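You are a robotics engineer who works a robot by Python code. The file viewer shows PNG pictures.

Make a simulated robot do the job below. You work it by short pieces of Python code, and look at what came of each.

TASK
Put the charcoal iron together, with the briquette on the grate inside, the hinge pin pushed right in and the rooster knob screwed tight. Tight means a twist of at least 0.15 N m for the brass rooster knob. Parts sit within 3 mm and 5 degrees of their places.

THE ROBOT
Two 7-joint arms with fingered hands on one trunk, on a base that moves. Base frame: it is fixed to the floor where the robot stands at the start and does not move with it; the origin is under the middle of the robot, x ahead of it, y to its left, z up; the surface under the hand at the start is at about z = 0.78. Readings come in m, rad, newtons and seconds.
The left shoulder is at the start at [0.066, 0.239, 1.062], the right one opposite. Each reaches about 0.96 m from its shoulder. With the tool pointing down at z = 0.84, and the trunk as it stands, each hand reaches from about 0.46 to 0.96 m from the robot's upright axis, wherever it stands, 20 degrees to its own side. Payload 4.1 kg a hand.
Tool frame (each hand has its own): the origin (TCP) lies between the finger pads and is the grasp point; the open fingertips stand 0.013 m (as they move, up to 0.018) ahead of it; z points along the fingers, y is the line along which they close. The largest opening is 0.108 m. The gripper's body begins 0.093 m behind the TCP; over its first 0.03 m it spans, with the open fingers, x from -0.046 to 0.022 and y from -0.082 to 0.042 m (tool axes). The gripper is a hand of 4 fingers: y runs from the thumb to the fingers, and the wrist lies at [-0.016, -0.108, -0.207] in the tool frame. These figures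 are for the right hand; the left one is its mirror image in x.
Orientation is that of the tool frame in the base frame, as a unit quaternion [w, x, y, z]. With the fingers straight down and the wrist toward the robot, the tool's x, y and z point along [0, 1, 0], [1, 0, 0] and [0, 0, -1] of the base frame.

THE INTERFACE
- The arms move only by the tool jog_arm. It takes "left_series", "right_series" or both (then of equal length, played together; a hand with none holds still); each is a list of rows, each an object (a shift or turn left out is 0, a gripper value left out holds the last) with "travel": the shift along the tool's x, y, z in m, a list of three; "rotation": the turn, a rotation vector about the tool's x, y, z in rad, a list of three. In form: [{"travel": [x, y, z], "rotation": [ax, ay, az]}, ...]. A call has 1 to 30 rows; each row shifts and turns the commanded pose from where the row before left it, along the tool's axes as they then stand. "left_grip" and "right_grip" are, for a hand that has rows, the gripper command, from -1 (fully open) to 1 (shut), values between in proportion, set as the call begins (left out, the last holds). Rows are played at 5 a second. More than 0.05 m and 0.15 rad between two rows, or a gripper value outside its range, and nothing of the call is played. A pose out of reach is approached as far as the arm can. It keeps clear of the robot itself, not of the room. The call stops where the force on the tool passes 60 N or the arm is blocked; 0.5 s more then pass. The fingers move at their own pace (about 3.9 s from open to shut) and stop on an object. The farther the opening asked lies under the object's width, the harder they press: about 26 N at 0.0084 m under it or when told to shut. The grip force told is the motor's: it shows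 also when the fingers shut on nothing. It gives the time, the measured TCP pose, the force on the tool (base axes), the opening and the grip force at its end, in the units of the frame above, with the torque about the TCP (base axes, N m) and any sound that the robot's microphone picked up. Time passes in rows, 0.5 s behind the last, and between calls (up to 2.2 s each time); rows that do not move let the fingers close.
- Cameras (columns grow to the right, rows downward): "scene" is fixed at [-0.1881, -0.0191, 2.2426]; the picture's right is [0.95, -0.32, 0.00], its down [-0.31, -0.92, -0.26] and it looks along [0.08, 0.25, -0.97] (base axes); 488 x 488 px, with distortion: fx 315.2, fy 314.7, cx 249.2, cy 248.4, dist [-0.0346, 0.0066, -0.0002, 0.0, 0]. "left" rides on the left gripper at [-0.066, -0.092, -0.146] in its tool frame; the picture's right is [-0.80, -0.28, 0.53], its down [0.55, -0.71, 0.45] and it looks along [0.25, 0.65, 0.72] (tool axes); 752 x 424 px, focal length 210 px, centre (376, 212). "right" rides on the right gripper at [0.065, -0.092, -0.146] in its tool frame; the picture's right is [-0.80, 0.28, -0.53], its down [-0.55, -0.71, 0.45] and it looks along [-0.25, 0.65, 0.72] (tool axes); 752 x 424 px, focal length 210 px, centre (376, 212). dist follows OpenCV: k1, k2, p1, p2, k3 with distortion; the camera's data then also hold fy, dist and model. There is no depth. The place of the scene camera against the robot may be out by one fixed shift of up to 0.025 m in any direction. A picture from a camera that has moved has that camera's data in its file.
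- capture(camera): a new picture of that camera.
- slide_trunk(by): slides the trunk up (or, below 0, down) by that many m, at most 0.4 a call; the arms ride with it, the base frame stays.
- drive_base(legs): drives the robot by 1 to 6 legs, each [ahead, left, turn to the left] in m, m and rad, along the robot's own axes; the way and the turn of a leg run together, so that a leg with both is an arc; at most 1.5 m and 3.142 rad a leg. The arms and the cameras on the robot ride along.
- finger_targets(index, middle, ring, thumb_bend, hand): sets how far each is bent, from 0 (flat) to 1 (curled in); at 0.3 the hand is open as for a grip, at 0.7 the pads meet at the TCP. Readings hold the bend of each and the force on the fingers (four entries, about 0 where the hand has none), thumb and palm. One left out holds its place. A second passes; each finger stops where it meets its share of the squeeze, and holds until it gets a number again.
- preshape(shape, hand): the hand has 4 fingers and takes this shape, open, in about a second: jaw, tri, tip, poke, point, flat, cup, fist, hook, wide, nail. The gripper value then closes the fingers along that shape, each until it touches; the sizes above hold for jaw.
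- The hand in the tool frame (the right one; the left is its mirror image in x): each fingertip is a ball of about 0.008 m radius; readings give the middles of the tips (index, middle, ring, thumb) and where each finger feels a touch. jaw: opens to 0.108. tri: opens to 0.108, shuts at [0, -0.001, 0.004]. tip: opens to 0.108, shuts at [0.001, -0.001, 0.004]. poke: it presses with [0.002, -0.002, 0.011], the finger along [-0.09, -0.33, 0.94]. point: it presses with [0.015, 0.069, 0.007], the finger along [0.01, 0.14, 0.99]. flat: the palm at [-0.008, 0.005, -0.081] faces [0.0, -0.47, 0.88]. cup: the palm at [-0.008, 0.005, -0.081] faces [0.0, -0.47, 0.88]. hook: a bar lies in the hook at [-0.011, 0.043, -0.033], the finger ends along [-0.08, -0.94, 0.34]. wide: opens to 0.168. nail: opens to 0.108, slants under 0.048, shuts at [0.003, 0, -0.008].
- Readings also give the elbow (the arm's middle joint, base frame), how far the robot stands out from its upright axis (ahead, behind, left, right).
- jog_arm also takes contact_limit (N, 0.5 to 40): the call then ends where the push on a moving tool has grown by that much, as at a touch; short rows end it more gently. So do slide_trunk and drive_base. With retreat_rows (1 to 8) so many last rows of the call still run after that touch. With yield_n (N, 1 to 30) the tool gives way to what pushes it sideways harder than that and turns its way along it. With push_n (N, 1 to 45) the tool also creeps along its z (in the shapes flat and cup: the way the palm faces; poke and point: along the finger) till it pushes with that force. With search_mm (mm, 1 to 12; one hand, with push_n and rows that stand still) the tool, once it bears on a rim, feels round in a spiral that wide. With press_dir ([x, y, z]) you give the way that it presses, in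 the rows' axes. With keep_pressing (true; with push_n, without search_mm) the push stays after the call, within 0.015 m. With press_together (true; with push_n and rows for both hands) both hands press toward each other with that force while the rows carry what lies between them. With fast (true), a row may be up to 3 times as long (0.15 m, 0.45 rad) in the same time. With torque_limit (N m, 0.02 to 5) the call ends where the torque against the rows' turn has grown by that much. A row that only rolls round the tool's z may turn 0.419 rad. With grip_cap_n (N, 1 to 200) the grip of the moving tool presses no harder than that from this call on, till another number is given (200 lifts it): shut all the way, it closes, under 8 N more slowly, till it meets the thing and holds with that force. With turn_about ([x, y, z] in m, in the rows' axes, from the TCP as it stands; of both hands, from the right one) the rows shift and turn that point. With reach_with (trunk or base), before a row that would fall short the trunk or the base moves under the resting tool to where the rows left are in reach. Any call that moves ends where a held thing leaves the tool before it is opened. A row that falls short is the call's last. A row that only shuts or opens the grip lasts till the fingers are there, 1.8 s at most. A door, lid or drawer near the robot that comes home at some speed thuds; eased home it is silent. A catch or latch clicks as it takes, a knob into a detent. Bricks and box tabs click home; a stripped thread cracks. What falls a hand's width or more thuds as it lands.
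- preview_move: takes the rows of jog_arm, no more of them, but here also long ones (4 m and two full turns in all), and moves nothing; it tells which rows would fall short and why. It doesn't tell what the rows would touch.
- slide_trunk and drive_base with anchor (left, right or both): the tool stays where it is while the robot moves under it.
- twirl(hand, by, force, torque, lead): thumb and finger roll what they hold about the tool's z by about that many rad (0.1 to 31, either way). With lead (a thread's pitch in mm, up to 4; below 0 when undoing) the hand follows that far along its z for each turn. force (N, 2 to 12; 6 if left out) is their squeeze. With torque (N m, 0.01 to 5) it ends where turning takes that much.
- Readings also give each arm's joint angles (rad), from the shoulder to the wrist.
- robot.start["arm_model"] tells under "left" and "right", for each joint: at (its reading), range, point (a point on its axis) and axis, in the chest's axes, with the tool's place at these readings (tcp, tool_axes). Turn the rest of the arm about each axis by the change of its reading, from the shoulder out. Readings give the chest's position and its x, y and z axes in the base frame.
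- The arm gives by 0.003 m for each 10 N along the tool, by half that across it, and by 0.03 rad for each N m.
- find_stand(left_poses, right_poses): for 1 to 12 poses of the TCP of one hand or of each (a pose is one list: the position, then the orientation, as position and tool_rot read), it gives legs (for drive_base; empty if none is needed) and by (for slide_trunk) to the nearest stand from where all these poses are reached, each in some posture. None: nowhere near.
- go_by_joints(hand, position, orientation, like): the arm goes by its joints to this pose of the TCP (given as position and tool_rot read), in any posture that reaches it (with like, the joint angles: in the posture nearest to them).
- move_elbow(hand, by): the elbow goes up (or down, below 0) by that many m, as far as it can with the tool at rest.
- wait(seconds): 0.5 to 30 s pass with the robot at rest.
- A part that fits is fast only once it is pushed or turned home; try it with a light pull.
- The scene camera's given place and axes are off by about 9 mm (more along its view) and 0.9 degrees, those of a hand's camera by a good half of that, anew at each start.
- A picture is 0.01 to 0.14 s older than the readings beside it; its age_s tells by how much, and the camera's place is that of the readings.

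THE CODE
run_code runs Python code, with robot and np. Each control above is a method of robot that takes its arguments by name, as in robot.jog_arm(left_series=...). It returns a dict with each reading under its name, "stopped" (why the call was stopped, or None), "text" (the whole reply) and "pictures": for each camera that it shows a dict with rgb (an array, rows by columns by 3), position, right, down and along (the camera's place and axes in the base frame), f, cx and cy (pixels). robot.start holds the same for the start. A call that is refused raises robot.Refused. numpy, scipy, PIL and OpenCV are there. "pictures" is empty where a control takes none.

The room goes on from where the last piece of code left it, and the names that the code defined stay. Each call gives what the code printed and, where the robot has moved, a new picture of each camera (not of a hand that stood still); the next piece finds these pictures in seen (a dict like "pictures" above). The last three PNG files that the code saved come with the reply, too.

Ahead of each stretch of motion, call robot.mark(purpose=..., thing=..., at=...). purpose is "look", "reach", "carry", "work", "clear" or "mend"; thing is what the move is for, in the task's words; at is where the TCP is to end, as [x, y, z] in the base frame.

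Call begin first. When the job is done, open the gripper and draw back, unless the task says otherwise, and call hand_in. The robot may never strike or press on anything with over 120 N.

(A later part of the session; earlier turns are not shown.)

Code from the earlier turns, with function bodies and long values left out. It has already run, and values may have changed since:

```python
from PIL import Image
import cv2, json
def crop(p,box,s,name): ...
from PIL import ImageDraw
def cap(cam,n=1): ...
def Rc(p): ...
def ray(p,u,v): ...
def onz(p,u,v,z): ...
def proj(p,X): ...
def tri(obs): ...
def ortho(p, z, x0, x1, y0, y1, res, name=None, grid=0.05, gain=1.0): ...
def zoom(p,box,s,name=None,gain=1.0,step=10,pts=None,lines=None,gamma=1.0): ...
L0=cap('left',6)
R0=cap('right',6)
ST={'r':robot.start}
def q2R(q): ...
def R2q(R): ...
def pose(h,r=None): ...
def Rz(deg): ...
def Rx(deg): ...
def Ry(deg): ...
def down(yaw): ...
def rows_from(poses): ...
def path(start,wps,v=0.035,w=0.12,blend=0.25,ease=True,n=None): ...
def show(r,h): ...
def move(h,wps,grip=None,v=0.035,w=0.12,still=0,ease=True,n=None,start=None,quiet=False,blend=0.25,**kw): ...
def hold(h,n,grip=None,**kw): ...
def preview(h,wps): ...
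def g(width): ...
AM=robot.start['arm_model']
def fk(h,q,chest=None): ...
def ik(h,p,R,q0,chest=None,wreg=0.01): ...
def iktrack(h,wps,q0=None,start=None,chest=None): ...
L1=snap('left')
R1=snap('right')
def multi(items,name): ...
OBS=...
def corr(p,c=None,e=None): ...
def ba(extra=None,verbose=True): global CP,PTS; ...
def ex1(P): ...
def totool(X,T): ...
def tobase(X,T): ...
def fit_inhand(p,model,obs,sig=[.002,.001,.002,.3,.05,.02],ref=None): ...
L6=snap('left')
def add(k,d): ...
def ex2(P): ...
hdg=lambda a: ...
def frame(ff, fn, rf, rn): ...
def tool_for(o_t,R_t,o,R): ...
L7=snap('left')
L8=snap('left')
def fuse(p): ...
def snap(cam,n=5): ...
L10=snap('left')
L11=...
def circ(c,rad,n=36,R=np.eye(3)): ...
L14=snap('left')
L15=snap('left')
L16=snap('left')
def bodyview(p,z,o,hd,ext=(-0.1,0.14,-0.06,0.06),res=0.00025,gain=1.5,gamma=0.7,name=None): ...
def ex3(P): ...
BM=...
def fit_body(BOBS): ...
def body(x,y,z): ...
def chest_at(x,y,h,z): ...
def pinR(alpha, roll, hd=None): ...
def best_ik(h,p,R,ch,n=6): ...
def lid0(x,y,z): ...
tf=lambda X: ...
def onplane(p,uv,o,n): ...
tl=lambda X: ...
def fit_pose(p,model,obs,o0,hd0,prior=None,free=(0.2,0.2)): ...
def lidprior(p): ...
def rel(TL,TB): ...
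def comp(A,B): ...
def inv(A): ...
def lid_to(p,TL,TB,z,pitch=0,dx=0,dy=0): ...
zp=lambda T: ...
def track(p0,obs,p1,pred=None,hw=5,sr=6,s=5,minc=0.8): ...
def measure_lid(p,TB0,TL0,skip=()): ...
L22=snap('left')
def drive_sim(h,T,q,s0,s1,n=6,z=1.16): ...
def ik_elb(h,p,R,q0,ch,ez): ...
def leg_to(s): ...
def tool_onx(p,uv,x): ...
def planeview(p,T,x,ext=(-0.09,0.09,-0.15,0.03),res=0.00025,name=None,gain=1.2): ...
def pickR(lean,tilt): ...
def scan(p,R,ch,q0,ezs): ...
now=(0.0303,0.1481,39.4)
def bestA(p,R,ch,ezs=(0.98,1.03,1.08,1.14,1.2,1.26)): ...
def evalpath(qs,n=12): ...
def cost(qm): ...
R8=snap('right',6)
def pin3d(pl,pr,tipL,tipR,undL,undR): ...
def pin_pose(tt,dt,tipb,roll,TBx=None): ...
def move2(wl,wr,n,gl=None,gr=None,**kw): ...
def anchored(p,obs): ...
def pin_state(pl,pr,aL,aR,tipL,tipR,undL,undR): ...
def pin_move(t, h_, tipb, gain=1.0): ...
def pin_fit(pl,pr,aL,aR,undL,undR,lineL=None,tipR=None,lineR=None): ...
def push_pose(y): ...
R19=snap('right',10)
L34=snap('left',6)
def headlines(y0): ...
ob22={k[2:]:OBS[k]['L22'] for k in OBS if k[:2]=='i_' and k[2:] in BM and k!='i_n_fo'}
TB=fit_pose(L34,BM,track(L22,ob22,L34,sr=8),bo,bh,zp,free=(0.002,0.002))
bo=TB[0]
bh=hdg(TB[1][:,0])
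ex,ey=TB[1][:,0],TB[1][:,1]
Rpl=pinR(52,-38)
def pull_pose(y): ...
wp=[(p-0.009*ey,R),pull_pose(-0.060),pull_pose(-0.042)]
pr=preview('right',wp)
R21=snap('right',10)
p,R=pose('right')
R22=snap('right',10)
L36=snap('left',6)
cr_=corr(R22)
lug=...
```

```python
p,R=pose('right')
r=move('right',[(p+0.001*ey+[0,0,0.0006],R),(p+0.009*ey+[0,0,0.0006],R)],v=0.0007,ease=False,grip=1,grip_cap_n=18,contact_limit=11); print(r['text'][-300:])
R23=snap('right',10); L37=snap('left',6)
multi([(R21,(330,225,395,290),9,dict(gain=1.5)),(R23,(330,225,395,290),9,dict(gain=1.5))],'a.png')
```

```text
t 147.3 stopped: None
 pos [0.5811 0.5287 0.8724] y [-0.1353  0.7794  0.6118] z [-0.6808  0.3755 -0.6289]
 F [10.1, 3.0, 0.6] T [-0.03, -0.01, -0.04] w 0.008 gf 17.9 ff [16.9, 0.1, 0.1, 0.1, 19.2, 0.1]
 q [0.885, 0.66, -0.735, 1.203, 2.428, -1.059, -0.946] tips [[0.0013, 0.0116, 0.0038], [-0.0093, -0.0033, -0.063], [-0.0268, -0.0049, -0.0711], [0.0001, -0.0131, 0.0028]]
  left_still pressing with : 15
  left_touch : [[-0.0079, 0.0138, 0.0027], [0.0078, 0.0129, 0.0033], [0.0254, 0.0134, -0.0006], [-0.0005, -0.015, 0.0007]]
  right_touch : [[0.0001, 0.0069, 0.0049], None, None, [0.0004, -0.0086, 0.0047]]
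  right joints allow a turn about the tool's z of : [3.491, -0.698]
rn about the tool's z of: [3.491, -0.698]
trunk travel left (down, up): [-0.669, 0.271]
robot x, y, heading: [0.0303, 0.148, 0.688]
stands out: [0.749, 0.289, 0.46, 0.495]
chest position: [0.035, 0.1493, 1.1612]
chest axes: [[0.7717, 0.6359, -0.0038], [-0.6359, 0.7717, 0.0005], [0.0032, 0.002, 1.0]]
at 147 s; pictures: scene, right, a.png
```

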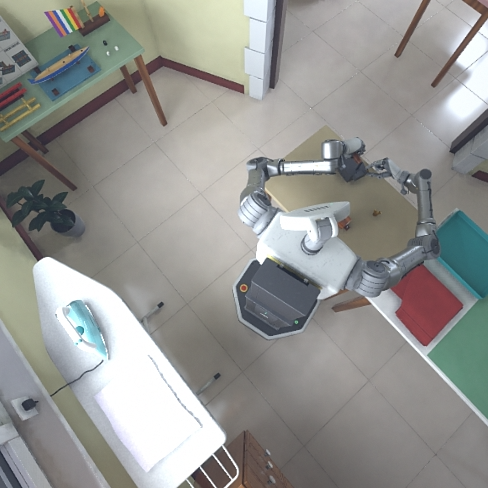

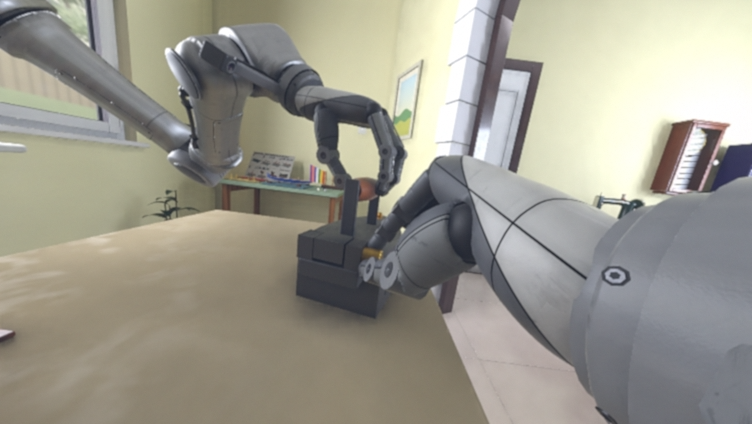

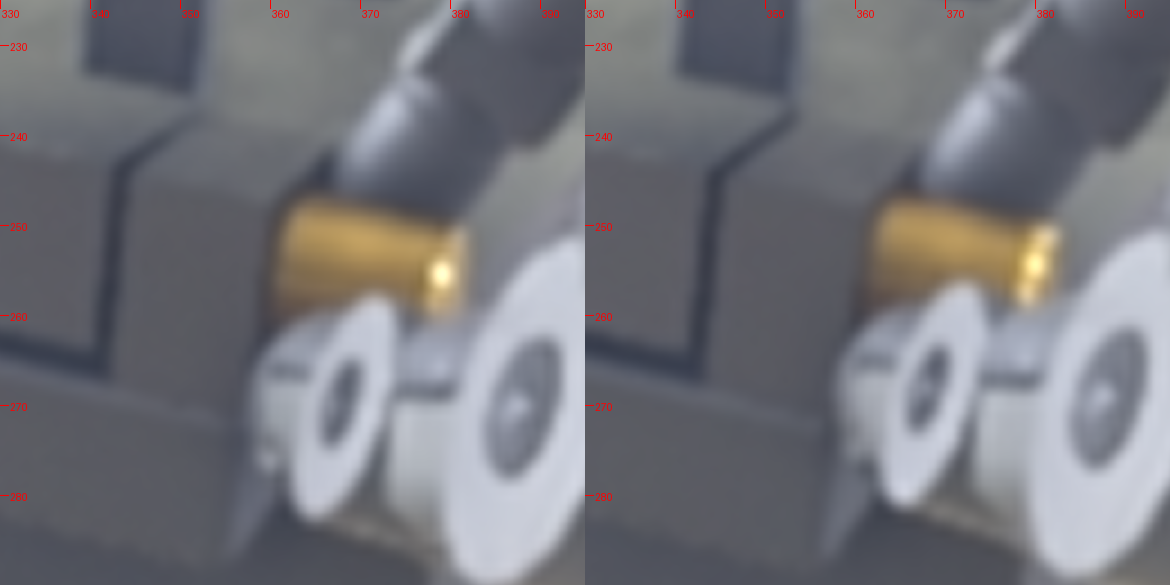

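```python
robot.mark(purpose='clear',thing='hinge pin',at=[0.63,0.52,0.89])
p,R=pose('right')
r=move('right',[(p-0.0015*ey,R)],n=3,ease=False,still=2,grip=g(0.028),quiet=True); print(r['right_grip_width'],r['right_ft_force'],r['right_finger forces'])
p,R=pose('right')
if r['right_grip_width']>0.018:
    r=move('right',[(p-0.022*ey,R),(p-0.04*ey-0.02*ex+[0,0,0.02],pinR(60,-28))],v=0.008,w=0.05,blend=0.3)
R24=snap('right',10); L38=snap('left',6)
multi([(corr(R24),(280,200,380,290),7,dict(gain=1.5,lines=headlines(-0.030)+lug)),(corr(L38),(440,195,500,255),9,dict(gain=1.5,lines=headlines(-0.030)+lug))],'a.png')
# visual hull of the rooster knob
views=dict(L0=L0,L1=L1,L6=L6,L7=L7,L8=L8,L10=L10,L11=L11,L14=L14,L15=L15,L16=L16,R0=R0,R1=R1)
gx,gy,gz=np.meshgrid(np.arange(0.53,0.595,0.001),np.arange(0.295,0.36,0.001),np.arange(0.801,0.865,0.001),indexing='ij'); Vx=np.stack([gx.ravel(),gy.ravel(),gz.ravel()],1)
votes=np.zeros(len(Vx)); tiles=[]
for k,p in views.items():
    c=corr(p); f=p['flt'].astype(np.float32); sat=(f[...,0]-f[...,2])/(f[...,0]+1); uv0=proj(c,[0.562,0.326,0.82])[0]
    x0,y0=int(uv0[0])-35,int(uv0[1])-35; bg=np.median(sat[y0:y0+70,x0:x0+70])
    m=((sat>bg+0.11)|(f[...,0]>240)).astype(np.uint8); m=cv2.morphologyEx(m,cv2.MORPH_CLOSE,np.ones((2,2),np.uint8)) if False else m
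    uv=proj(c,Vx); from scipy.ndimage import map_coordinates
    votes+=map_coordinates(m.astype(float),[uv[:,1],uv[:,0]],order=1)>0.25
    tiles.append(np.vstack([p['rgb'][y0:y0+70,x0:x0+70],np.repeat(m[y0:y0+70,x0:x0+70,None]*255,3,2)]))
Image.fromarray(np.vstack([np.hstack(tiles[:6]),np.hstack(tiles[6:])])).resize((1260,840),Image.BICUBIC).save('b.png')
occ=Vx[votes>=len(views)-0.5]
for z in np.arange(0.802,0.86,0.003):
    s=occ[np.abs(occ[:,2]-z)<0.0006]
    if len(s)>3:
        w_,v_=np.linalg.eigh(np.cov(s[:,:2].T)); print('%.3f'%z,len(s),s[:,:2].mean(0),'axis %.0f'%(hdg(v_[:,1])%180),(np.ptp(s[:,:2]@v_,axis=0)*1000).round(0))
```

```text
0.0295 [0.4, -0.6, 0.0] [0.0, 0.0, 0.0, 0.1, 0.0, 0.0]
t 152.3 stopped: None
 pos [0.6215 0.515  0.8926] y [-0.1462  0.8686  0.4734] z [-0.5616  0.3211 -0.7626]
 F [-0.1, -0.1, -0.2] T [-0.02, 0.04, 0.0] w 0.0295 gf 0.1 ff [0.0, 0.0, 0.1, 0.0, 0.0, 0.1]
 q [0.983, 0.78, -0.846, 1.295, 2.325, -0.962, -0.778] tips [[-0.0008, 0.0221, 0.0045], [-0.0101, -0.004, -0.0511], [-0.0273, -0.0077, -0.0601], [-0.0012, -0.024, 0.0029]]
  left_still pressing with : 15
  left_touch : [[-0.0095, 0.0127, 0.0024], [0.0083, 0.0127, 0.0028], [0.0246, 0.0128, -0.0006], [-0.0002, -0.0148, 0.0]]
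  right joints allow a turn about the tool's z of : [3.491, -0.698]
0.802 339 [0.5587 0.3261] axis 169 [20. 22.]
0.805 376 [0.5586 0.3261] axis 124 [21. 24.]
0.808 404 [0.5588 0.3259] axis 111 [22. 24.]
0.811 421 [0.5586 0.326 ] axis 113 [21. 26.]
0.814 404 [0.5581 0.3266] axis 114 [20. 26.]
0.817 368 [0.5575 0.3271] axis 119 [19. 28.]
0.820 361 [0.5568 0.327 ] axis 123 [19. 30.]
0.823 358 [0.557  0.3267] axis 129 [18. 33.]
0.826 379 [0.5568 0.3271] axis 133 [17. 35.]
0.829 374 [0.5566 0.3271] axis 134 [17. 36.]
0.832 371 [0.5566 0.327 ] axis 136 [16. 36.]
0.835 345 [0.5571 0.3268] axis 137 [14. 36.]
0.838 287 [0.5577 0.3266] axis 137 [12. 35.]
0.841 180 [0.5585 0.3262] axis 137 [10. 33.]
0.844 38 [0.5612 0.3244] axis 136 [ 6. 28.]
at 152 s; pictures: scene, right, a.png, b.png
```

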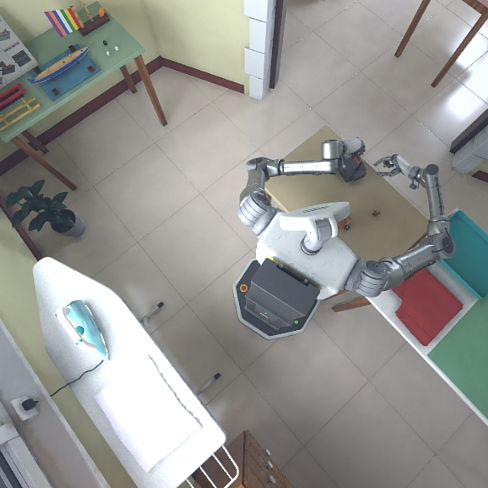

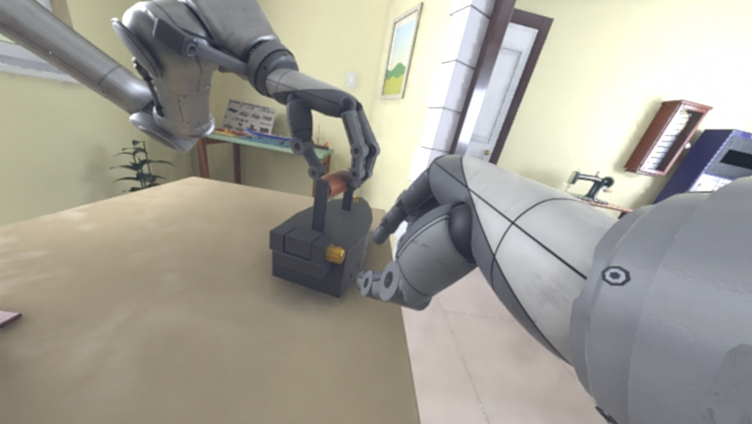

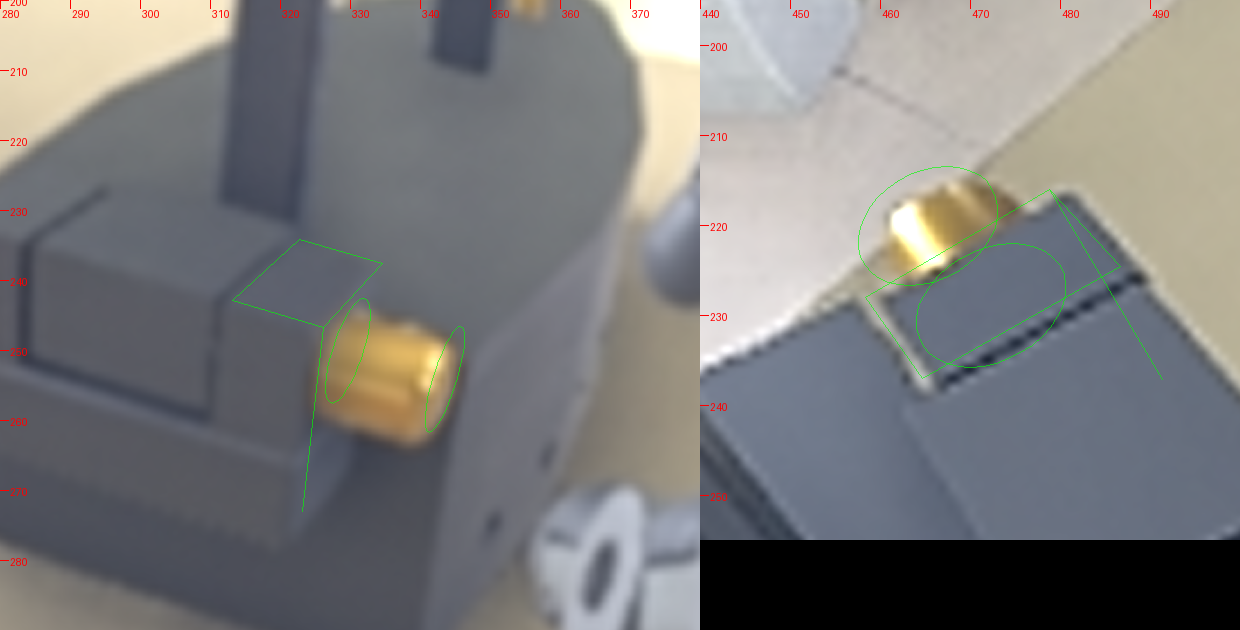

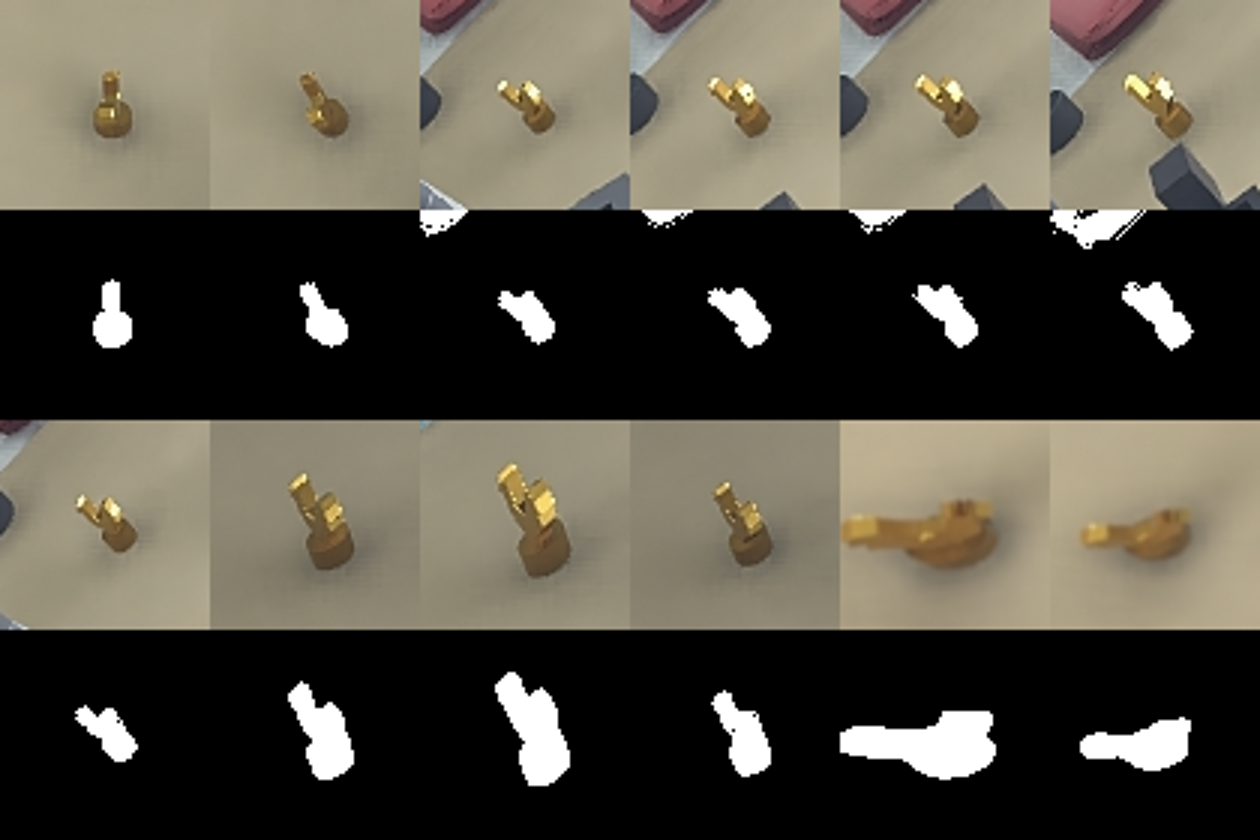

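```python
kc=np.array([0.5587,0.3261,0.8005]); khd=137
def sideview(p,kc,khd,off=0.004,ext=(-0.025,0.025,-0.003,0.05),res=0.00015,gain=1.3):
    c=corr(p); a=Rz(khd)[:,0]; n=Rz(khd)[:,1]; n=n*np.sign((c['position']-kc)@n)
    xs=np.arange(ext[0],ext[1],res); zs=np.arange(ext[3],ext[2],-res); X,Z=np.meshgrid(xs,zs)
    uv=proj(c,kc+off*n+X.ravel()[:,None]*a+Z.ravel()[:,None]*[0,0,1]).astype(np.float32)
    im=cv2.remap(p['flt'].astype(np.float32),uv[:,0].reshape(X.shape),uv[:,1].reshape(X.shape),cv2.INTER_CUBIC)
    im=Image.fromarray(np.clip(im*gain,0,255).astype(np.uint8)); d=ImageDraw.Draw(im,'RGBA')
    for x in np.arange(-0.02,0.025,0.01): q=(x-ext[0])/res; d.line([(q,0),(q,im.height)],fill=(0,0,255,60)); d.text((q+2,2),'%d'%round(x*1000),fill=(255,0,0))
    for z in np.arange(0,ext[3],0.01): q=(ext[3]-z)/res; d.line([(0,q),(im.width,q)],fill=(0,0,255,60)); d.text((2,q),'%d'%round(z*1000),fill=(255,0,0))
    return np.array(im)
Image.fromarray(np.hstack([sideview(p,kc,khd) for p in (L10,L11,R0)])).save('a.png')
TB=fit_pose(L38,BM,track(L22,ob22,L38,sr=10),bo,bh,zp,free=(0.002,0.002)); bo=TB[0]; bh=hdg(TB[1][:,0]); ex,ey=TB[1][:,0],TB[1][:,1]
stud=body(0.0915,0,0.0175); print(stud)
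rgl=np.array(AM['left']['range'])
for dz in (0,0.08):
  ch=chest_at(*now,1.161+dz); print('dz',dz)
  for yaw in (150,130,110,70,20,-30,-50,-70,-90):
    out=[]
    for ez in (0.98,1.04,1.1,1.16,1.22):
        q,e=ik_elb('left',stud+[0,0,0.025],down(yaw),np.array([0.7,0.8,-0.7,1.6,1.0,-1.3,np.radians(yaw)*1.1+0.4]),ch,ez)
        if e<0.002: out.append((np.min(np.minimum(q-rgl[:,0],rgl[:,1]-q)),ez,q))
    print(yaw,[(ez,round(m,2)) for m,ez,q in out],max(out,key=lambda t:t[0])[2].round(2) if out else None)
```

```text
o [0.5239 0.6075 0.8611] ypr [98.8  -0.06 -0.02] sd mm [0.2 0.1 0.3] [0.13 0.1  0.1 ] res [ 0.  -0.2  0.3 -0.1  0.2 -0.   0.1 -0.1  0.1  0.3 -0.4  0.1  0.1  0.1]
[0.5099 0.698  0.8786]
dz 0
150 [(1.04, np.float64(-0.3)), (1.1, np.float64(-0.19)), (1.16, np.float64(0.0)), (1.22, np.float64(0.17))] [ 1.71  0.32 -1.88  1.01  1.85 -1.77  2.84]
130 [(1.04, np.float64(-0.25)), (1.1, np.float64(-0.11)), (1.16, np.float64(0.06)), (1.22, np.float64(0.28))] [ 1.67  0.44 -1.77  1.27  1.57 -1.73  2.7 ]
110 [(0.98, np.float64(-0.17)), (1.04, np.float64(-0.13)), (1.1, np.float64(-0.0)), (1.16, np.float64(0.16)), (1.22, np.float64(0.35))] [ 1.64  0.54 -1.74  1.48  1.35 -1.65  2.51]
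70 [(0.98, np.float64(0.13)), (1.04, np.float64(0.22)), (1.1, np.float64(0.35)), (1.16, np.float64(0.49)), (1.22, np.float64(0.65))] [ 1.58  0.73 -1.74  1.76  0.99 -1.36  2.05]
20 [(0.98, np.float64(0.58)), (1.04, np.float64(0.74)), (1.1, np.float64(0.72)), (1.16, np.float64(0.71)), (1.22, np.float64(0.71))] [ 0.99  0.73 -0.93  1.77  0.78 -1.27  0.8 ]
-30 [(0.98, np.float64(0.48)), (1.04, np.float64(0.74)), (1.1, np.float64(0.95)), (1.16, np.float64(0.99)), (1.22, np.float64(0.84))] [ 1.32  0.87 -1.29  1.53  1.77 -0.86 -0.39]
-50 [(0.98, np.float64(0.16)), (1.04, np.float64(0.51)), (1.1, np.float64(0.74)), (1.16, np.float64(0.82)), (1.22, np.float64(0.49))] [ 1.36  0.78 -1.25  1.3   2.04 -1.08 -0.92]
-70 [(1.04, np.float64(0.19)), (1.1, np.float64(0.46)), (1.16, np.float64(0.65)), (1.22, np.float64(0.27))] [ 1.4   0.65 -1.24  1.04  2.16 -1.36 -1.34]
-90 [(1.1, np.float64(0.13)), (1.16, np.float64(0.35))] [ 1.46  0.48 -1.24  0.72  2.16 -1.65 -1.73]
dz 0.08
150 [(1.1, np.float64(-0.13)), (1.16, np.float64(0.0)), (1.22, np.float64(0.16))] [ 1.51  0.26 -1.73  0.9   1.61 -1.79  2.84]
130 [(1.1, np.float64(-0.08)), (1.16, np.float64(0.06)), (1.22, np.float64(0.26))] [ 1.47  0.37 -1.67  1.18  1.37 -1.75  2.69]
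110 [(1.04, np.float64(-0.04)), (1.1, np.float64(0.03)), (1.16, np.float64(0.17)), (1.22, np.float64(0.34))] [ 1.44  0.47 -1.66  1.4   1.17 -1.67  2.5 ]
70 [(0.98, np.float64(0.27)), (1.04, np.float64(0.29)), (1.1, np.float64(0.38)), (1.16, np.float64(0.5)), (1.22, np.float64(0.64))] [ 1.38  0.67 -1.67  1.66  0.82 -1.37  2.04]
20 [(0.98, np.float64(0.6)), (1.04, np.float64(0.76)), (1.1, np.float64(0.82)), (1.16, np.float64(0.8)), (1.22, np.float64(0.8))] [ 0.95  0.72 -1.08  1.7   0.69 -1.09  0.86]
-30 [(1.04, np.float64(0.65)), (1.1, np.float64(0.9)), (1.16, np.float64(1.06)), (1.22, np.float64(1.04))] [ 1.12  0.77 -1.14  1.46  1.59 -0.89 -0.44]
-50 [(1.04, np.float64(0.35)), (1.1, np.float64(0.66)), (1.16, np.float64(0.88)), (1.22, np.float64(0.72))] [ 1.16  0.68 -1.07  1.23  1.83 -1.13 -0.95]
-70 [(1.1, np.float64(0.34)), (1.16, np.float64(0.59)), (1.22, np.float64(0.56))] [ 1.21  0.54 -0.99  0.96  1.88 -1.42 -1.37]
-90 [(1.16, np.float64(0.23))] [ 1.26  0.29 -0.67  0.55  1.54 -1.78 -1.82]
at 152 s; pictures: a.png
```

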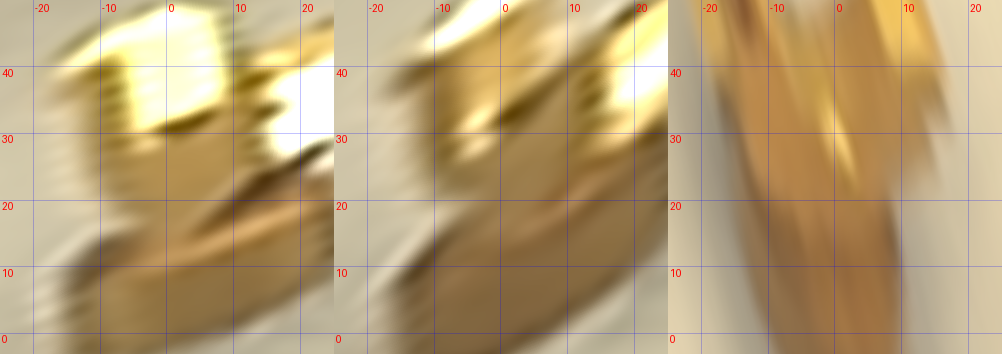

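```python
robot.mark(purpose='clear',thing='lid of the charcoal iron',at=[0.52,0.57,1.0])
r=hold('left',1,grip=g(0.048))
p,R=pose('left'); pr_,Rr=pose('right')
wl=[(p-0.045*R[:,2],R),([0.515,0.54,0.995],down(20)@Rx(-8))]
wr=[(pr_+[0.06,-0.06,0.06],down(85)@Rx(-15)@Ry(15)),([0.80,0.18,1.01],down(55)@Rx(-10))]
pv=robot.preview_move(left_series=rows_from([pose('left')]+[(np.array(a),b) for a,b in wl]),right_series=rows_from([pose('right')]+[(np.array(a),b) for a,b in wr])); print(pv['text'])
if 'every row' in pv['text']:
    r=move2(wl,wr,14)
    robot.mark(purpose='reach',thing='rooster knob',at=[float(kc[0]),float(kc[1]),0.828])
    r=robot.preshape(shape='tri',hand='left'); ST['r']=r
    print(r['left_elbow'],r['right_elbow'])
    preview('left',[(kc+[0,0,0.08],down(47)),(kc+[0,0,0.027],down(47)),(kc+[0,0,0.18],down(47)),(stud+[0,0,0.1],down(105)),(stud+[0,0,0.025],down(105)),(stud+[0,0,0.025],down(15)),(stud+[0,0,0.025],down(-75))])
```

```text
t 153.7 stopped: None
 pos [0.5283 0.6056 0.9111] y [0.9221 0.1715 0.3469] z [ 0.3407  0.065  -0.9379]
 F [-0.2, -0.2, 0.3] T [0.0, 0.0, 0.0] w 0.0473 gf 0.0 ff [0.1, 0.0, 0.1, 0.0, 0.0, 0.0]
 q [0.693, 0.525, -0.75, 1.998, 0.333, -1.175, 0.679] tips [[-0.0091, 0.0311, 0.0036], [0.0101, 0.0317, 0.0037], [0.027, 0.0322, 0.0012], [0.0031, -0.0326, 0.0028]]
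  left_mean force : [-0.59, 0.08, 3.23]
  right_mean force : [-0.12, -0.12, -0.06]
  left joints allow a turn about the tool's z of : [4.014, -1.571]
every row is in reach
left fingertips at the last pose, as now bent (base frame): [[0.547, 0.542, 0.995], [0.54, 0.56, 0.995], [0.535, 0.576, 0.999], [0.484, 0.532, 0.988]]
right fingertips at the last pose, as now bent (base frame): [[0.812, 0.198, 1.01], [0.8, 0.163, 1.06], [0.81, 0.149, 1.068], [0.787, 0.161, 1.003]]
t 157.8 stopped: None
 pos [0.5144 0.5413 0.9946] y [0.9315 0.334  0.1442] z [ 0.1336  0.0547 -0.9895]
 F [-0.1, -0.5, 0.4] T [-0.02, 0.0, -0.02] w 0.0475 gf 0.0 ff [0.0, 0.0, 0.1, 0.0, 0.0, 0.1]
 q [0.942, 0.405, -0.749, 2.093, 0.469, -1.742, 0.909] tips [[-0.0091, 0.0311, 0.0036], [0.0101, 0.0322, 0.004], [0.0275, 0.032, -0.0002], [0.0031, -0.0326, 0.0028]]
  left joints allow a turn about the tool's z of : [4.014, -0.524]
  right joints allow a turn about the tool's z of : [2.443, 0.0]
t 157.8 stopped: None
 pos [0.7986 0.1801 1.012 ] y [0.5602 0.8083 0.1815] z [ 0.1031  0.1494 -0.9834]
 F [0.6, 0.3, -0.4] T [0.01, 0.03, -0.01] w 0.0295 gf 0.1 ff [0.0, 0.1, 0.1, 0.1, 0.0, 0.0]
 q [1.189, 1.789, -1.377, 2.079, 1.285, -0.485, 0.56] tips [[-0.0008, 0.0221, 0.0045], [-0.0101, -0.004, -0.0511], [-0.0273, -0.0077, -0.0601], [-0.0012, -0.024, 0.0029]]
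  left joints allow a turn about the tool's z of : [4.014, -0.524]
  right joints allow a turn about the tool's z of : [2.443, 0.0]
[0.1474, 0.6525, 0.9801] [0.5302, -0.2249, 1.2704]
every row is in reach
left fingertips at the last pose, as now bent (base frame): [[0.516, 0.635, 0.899], [0.534, 0.64, 0.899], [0.534, 0.712, 0.96], [0.5, 0.757, 0.901]]
at 159 s; pictures: scene, right, left
```

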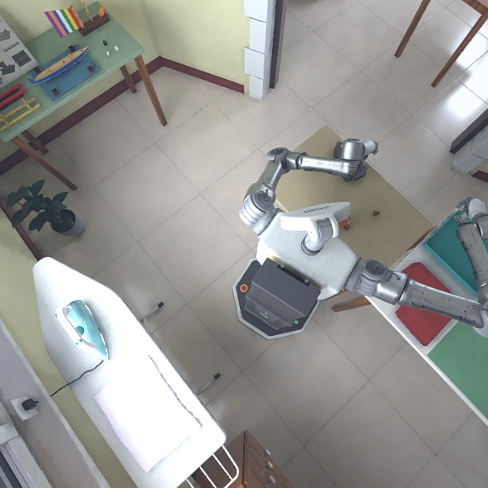

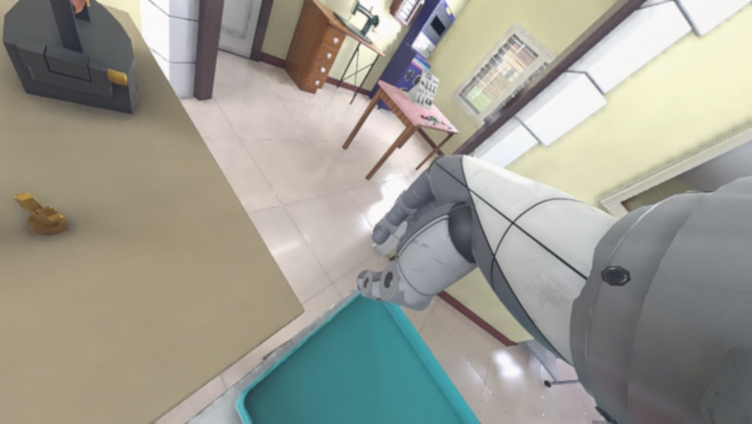

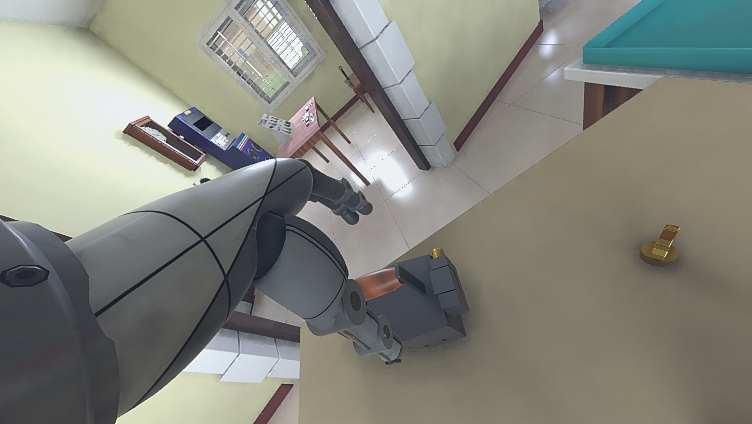

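```python
L39=snap('left',5); R25=snap('right',8)
r=robot.move_elbow(hand='left',by=0.18); ST['r']=r; print(r['left_elbow'],r['left_joint angles'],r['stopped'])
wp=[(kc+[-0.005,0.02,0.15],down(44)),(kc+[0,0,0.075],down(47))]
iktrack('left',wp+[(kc+[0,0,0.027],down(47))])
r=move('left',wp,grip=g(0.04),blend=0.5,v=0.028); print(r['left_elbow'])
L40=snap('left',6); R26=snap('right',8)
zoom(corr(L40),(350,215,440,310),10,'a.png',gain=1.3,lines=[circ(kc,0.010),circ(kc+[0,0,0.012],0.010)])
Image.fromarray(np.hstack([sideview(p,kc,khd) for p in (L40,L39,R25)])).save('b.png')
```

```text
[0.1186, 0.7292, 1.1519] [1.333, 0.761, -1.264, 2.145, 0.698, -1.368, 1.381] None
[0.5537 0.3461 0.9505] q [ 1.43  0.17 -1.31  1.88  0.8  -1.87  1.94] err 0.000 margin 0.14 elbow [0.29 0.57 1.12]
[0.5587 0.3261 0.8755] q [ 1.36  0.09 -1.43  1.77  0.71 -1.81  2.02] err 0.000 margin 0.19 elbow [0.29 0.55 1.08]
[0.5587 0.3261 0.8275] q [ 1.3   0.07 -1.51  1.72  0.65 -1.74  2.04] err 0.000 margin 0.26 elbow [0.28 0.54 1.05]
t 162.9 stopped: None
 pos [0.5584 0.3228 0.8765] y [ 0.6862  0.7274 -0.006 ] z [ 0.0008 -0.0089 -1.    ]
 F [-0.6, 0.0, 0.3] T [0.0, 0.0, 0.0] w 0.0398 gf 0.1 ff [0.1, 0.0, 0.0, 0.1, 0.0, 0.0]
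 q [1.511, 0.113, -1.541, 1.796, 0.853, -1.693, 2.147] tips [[-0.0098, 0.0277, 0.0046], [0.0085, 0.0278, 0.0032], [0.0265, -0.008, -0.0598], [0.0025, -0.0281, 0.0037]]
  left joints allow a turn about the tool's z of : [1.571, -1.222]
[0.2954, 0.5519, 1.1288]
at 163 s; pictures: scene, left, a.png, b.png
```

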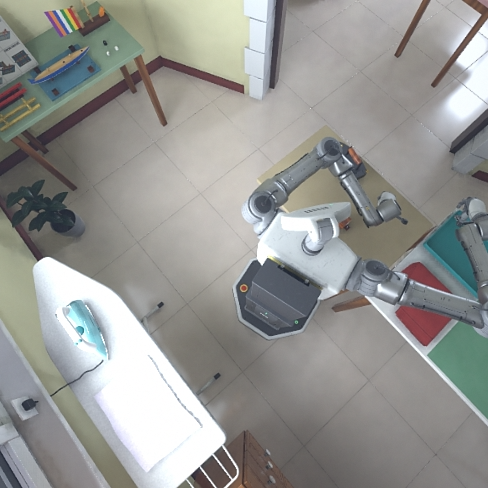

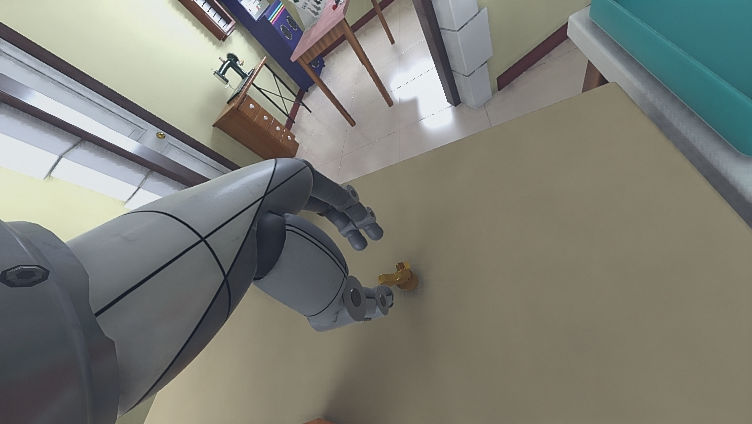

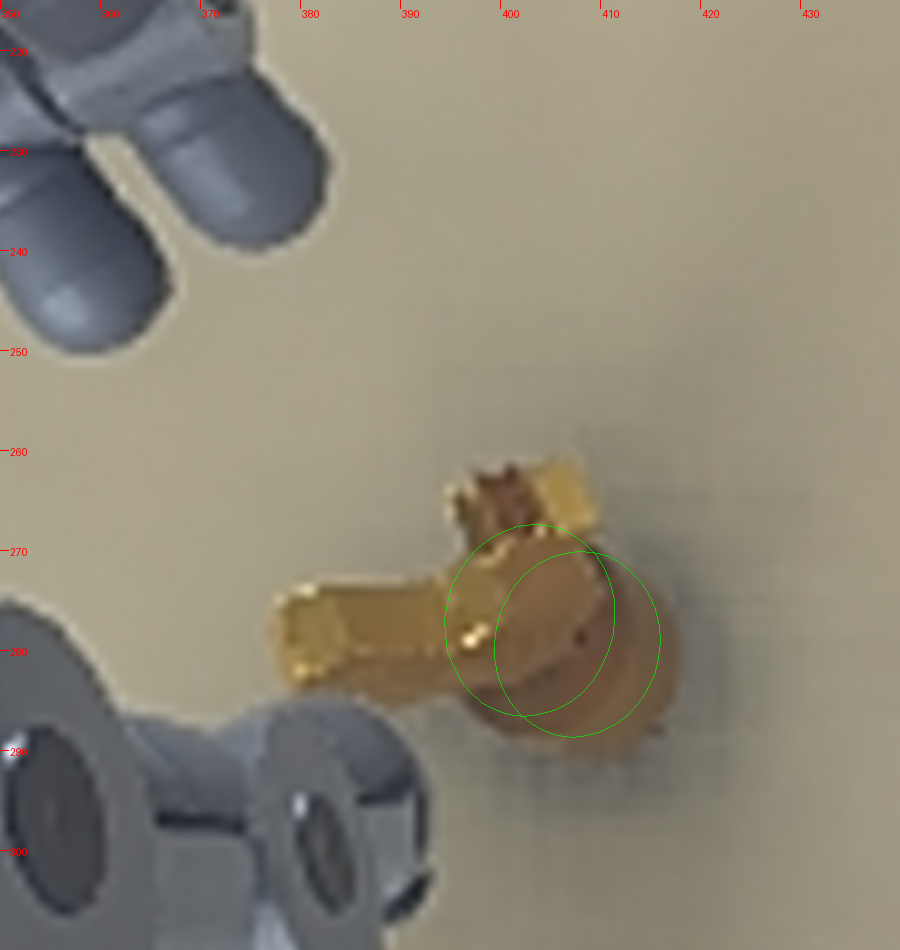

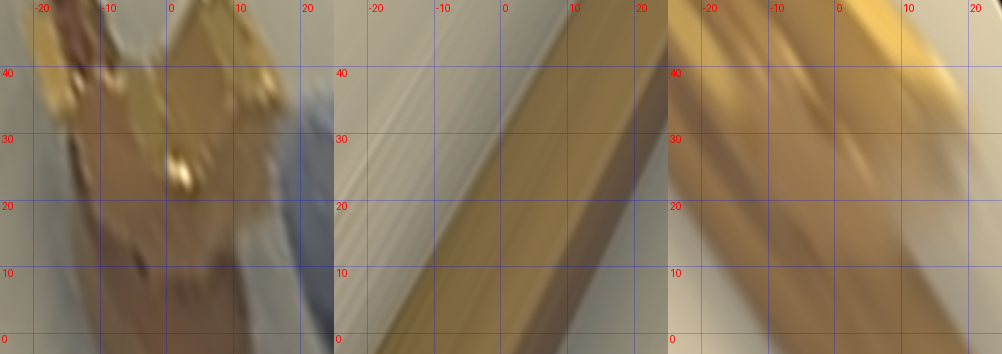

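```python
def kl(kc,khd,rad=0.011,t=0.004):
    prof=np.array([[-6,12],[-5,16],[-11,21],[-12,30],[-13,36],[-17,37],[-13,42],[-7,42],[-5,31],[2,27],[8,33],[11,41],[17,39],[16,26],[11,20],[5,16],[6,12]])/1000
    return [circ(kc,rad),circ(kc+[0,0,0.012],rad)]+[kc+np.stack([prof[:,0],np.full(len(prof),s*t),prof[:,1]],1)@Rz(khd).T for s in (1,-1)]
kc=np.array([0.5582,0.3257,0.8005])
def kview(p,kc,khd,h=26,s=10,lines=True):
    c=corr(p); u_,v_=proj(c,kc+[0,0,0.02])[0].astype(int); return (c,(u_-h,v_-h,u_+h,v_+h),s,dict(gain=1.5,lines=kl(kc,khd) if lines else None))
multi([kview(L40,kc,khd),kview(L39,kc,khd)],'a.png')
multi([kview(L15,kc,khd),kview(R25,kc,khd,h=32,s=8)],'b.png')
multi([kview(L39,kc,khd,lines=False),kview(R8,kc,khd,h=32,s=8)],'c.png')
```

```text
at 163 s; pictures: a.png, b.png, c.png
```

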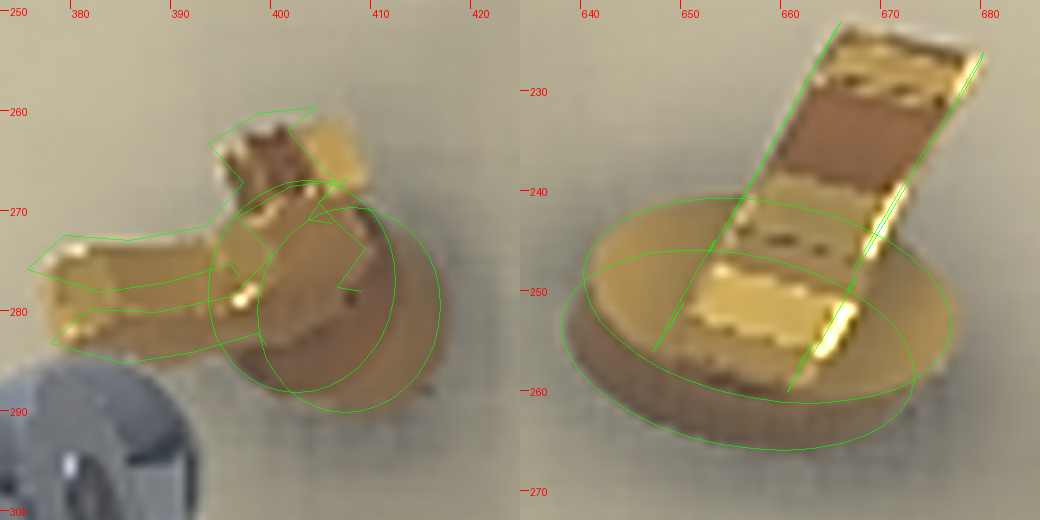

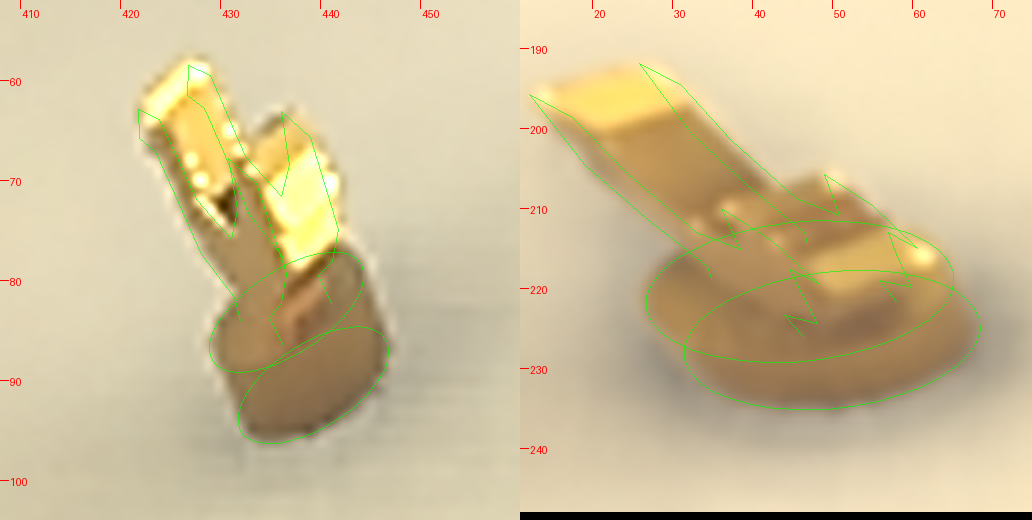

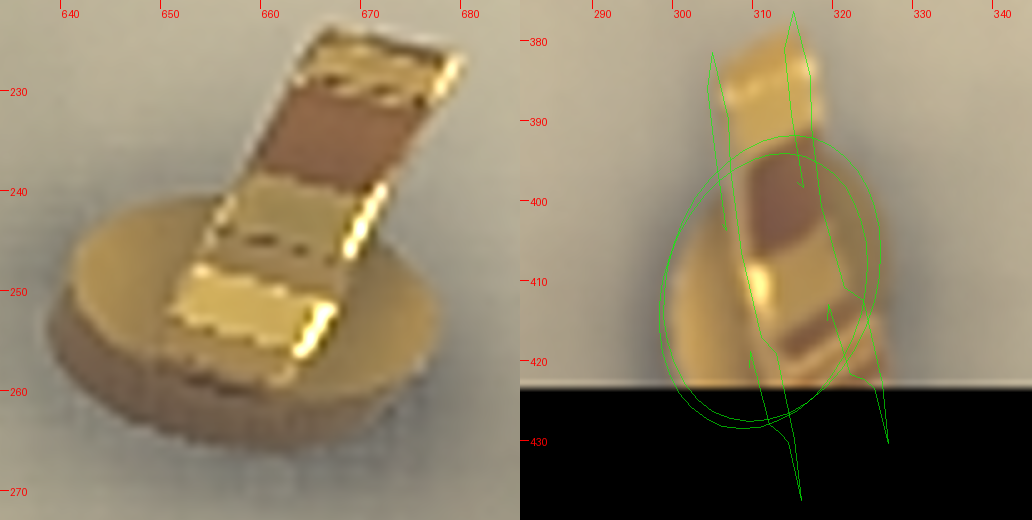

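```python
r=move('left',[(kc+[0,0,0.055],down(47)),(kc+[0,0,0.0265],down(47))],start=L40['tool'],grip=g(0.024),v=0.005,ease=False,contact_limit=3)
L41=snap('left',5); print(totool(kc,L41['tool']))
zoom(corr(L41),(340,215,430,310),10,'a.png',gain=1.4,lines=kl(kc,khd)[:2])
```

```text
t 165.3 stopped: None
 pos [0.5589 0.3269 0.8277] y [0.681  0.7323 0.0011] z [-0.0011  0.0026 -1.    ]
 F [-0.6, 0.8, -0.1] T [-0.05, -0.01, 0.02] w 0.0235 gf 0.0 ff [0.1, 0.1, 0.1, 0.0, 0.0, 0.1]
 q [1.454, 0.084, -1.625, 1.742, 0.787, -1.644, 2.173] tips [[-0.0091, 0.019, 0.0044], [0.01, 0.0206, 0.0035], [0.0265, -0.008, -0.0598], [0.0009, -0.0209, 0.0029]]
  left joints allow a turn about the tool's z of : [1.745, -1.222]
[[-0.0002 -0.0014  0.0272]]
at 165 s; pictures: scene, left, a.png
```

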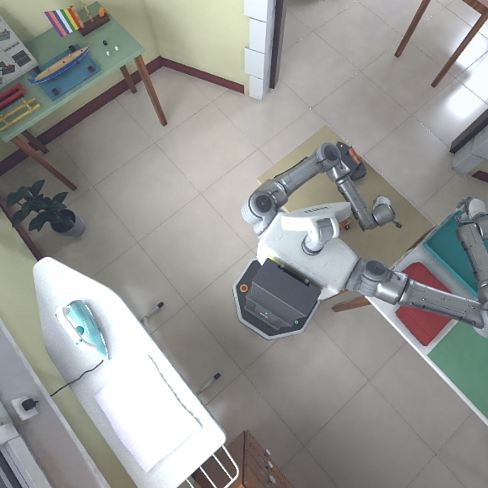

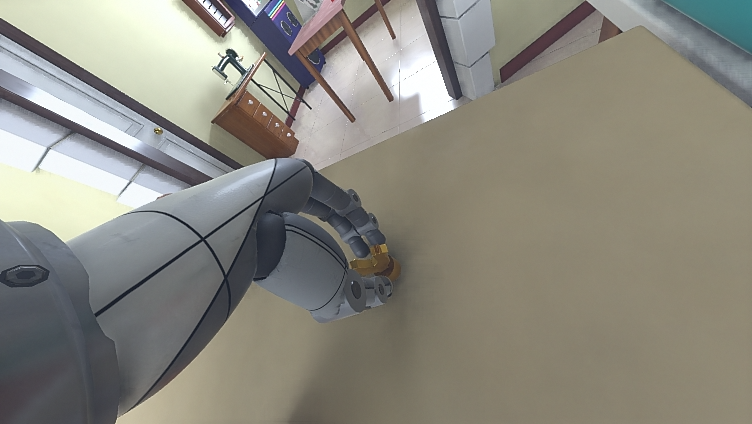

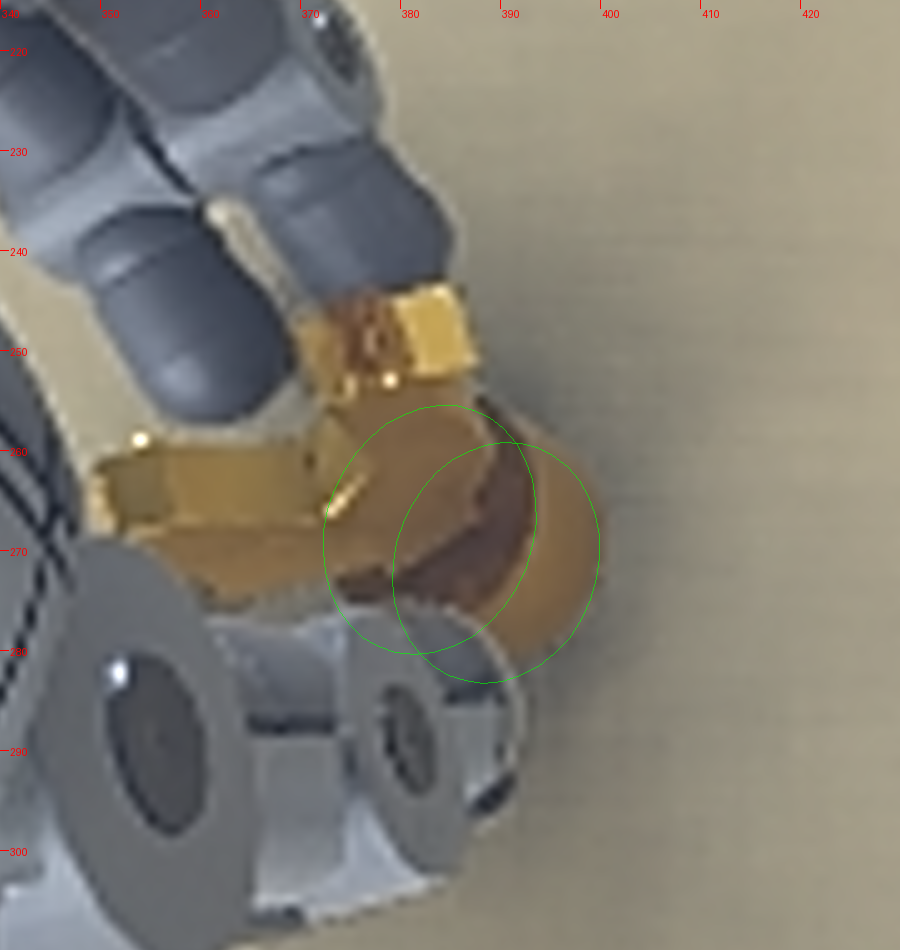

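```python
r=hold('left',2,grip=1,grip_cap_n=15)
L42=snap('left',5)
robot.mark(purpose='carry',thing='rooster knob',at=[float(v) for v in stud+[0,0,0.026]])
if r['left_gripper_force']>8:
    p,R=pose('left')
    r=move('left',[(p+[0,0,0.03],R),(p+[-0.012,0.02,0.06],Rz(4)@R)],v=0.012)
L43=snap('left',5)
kt=totool(kc,L41['tool'])[0]
def klt(p): return [tobase(totool(l,L41['tool']),p['tool']) for l in kl(kc,khd)[:2]]
multi([(corr(L42),(345,230,405,295),10,dict(gain=1.4,lines=klt(L42))),(corr(L43),(345,230,405,295),10,dict(gain=1.4,lines=klt(L43)))],'a.png')
```

```text
t 167.2 stopped: None
 pos [0.5587 0.3271 0.8278] y [0.6796 0.7335 0.0019] z [ 0.0007  0.0019 -1.    ]
 F [0.0, 0.0, 0.6] T [0.02, -0.02, 0.04] w 0.0019 gf 14.9 ff [7.0, 8.1, 0.1, 0.1, 15.3, 0.0]
 q [1.454, 0.086, -1.625, 1.742, 0.787, -1.644, 2.173] tips [[-0.0088, 0.0097, 0.0036], [0.0093, 0.0089, 0.0049], [0.0274, -0.008, -0.0664], [-0.0008, -0.0096, 0.0029]]
  left_mean force : [0.0, -0.04, 0.15]
  left_touch : [[-0.0099, 0.0052, 0.004], [0.0079, 0.0043, 0.0046], None, [-0.0012, -0.0043, 0.0038]]
  right_mean force : [0.02, 0.05, -0.29]
  left joints allow a turn about the tool's z of : [1.745, -1.222]
t 169.3 stopped: None
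 pos [0.5464 0.3463 0.8885] y [ 0.6265  0.7794 -0.002 ] z [-0.0057  0.002  -1.    ]
 F [-0.6, -0.4, -1.5] T [0.02, 0.0, -0.01] w 0.0019 gf 15.4 ff [7.0, 7.9, 0.0, 0.0, 14.9, 0.0]
 q [1.566, 0.168, -1.562, 1.854, 0.935, -1.71, 2.239] tips [[-0.0088, 0.0097, 0.0036], [0.0093, 0.0089, 0.0049], [0.0281, -0.0035, -0.0708], [-0.0008, -0.0096, 0.0029]]
  left_touch : [[-0.0091, 0.005, 0.0031], [0.0074, 0.004, 0.0035], None, [-0.0006, -0.0044, 0.0025]]
  left joints allow a turn about the tool's z of : [1.571, -1.047]
at 169 s; pictures: scene, left, a.png
```

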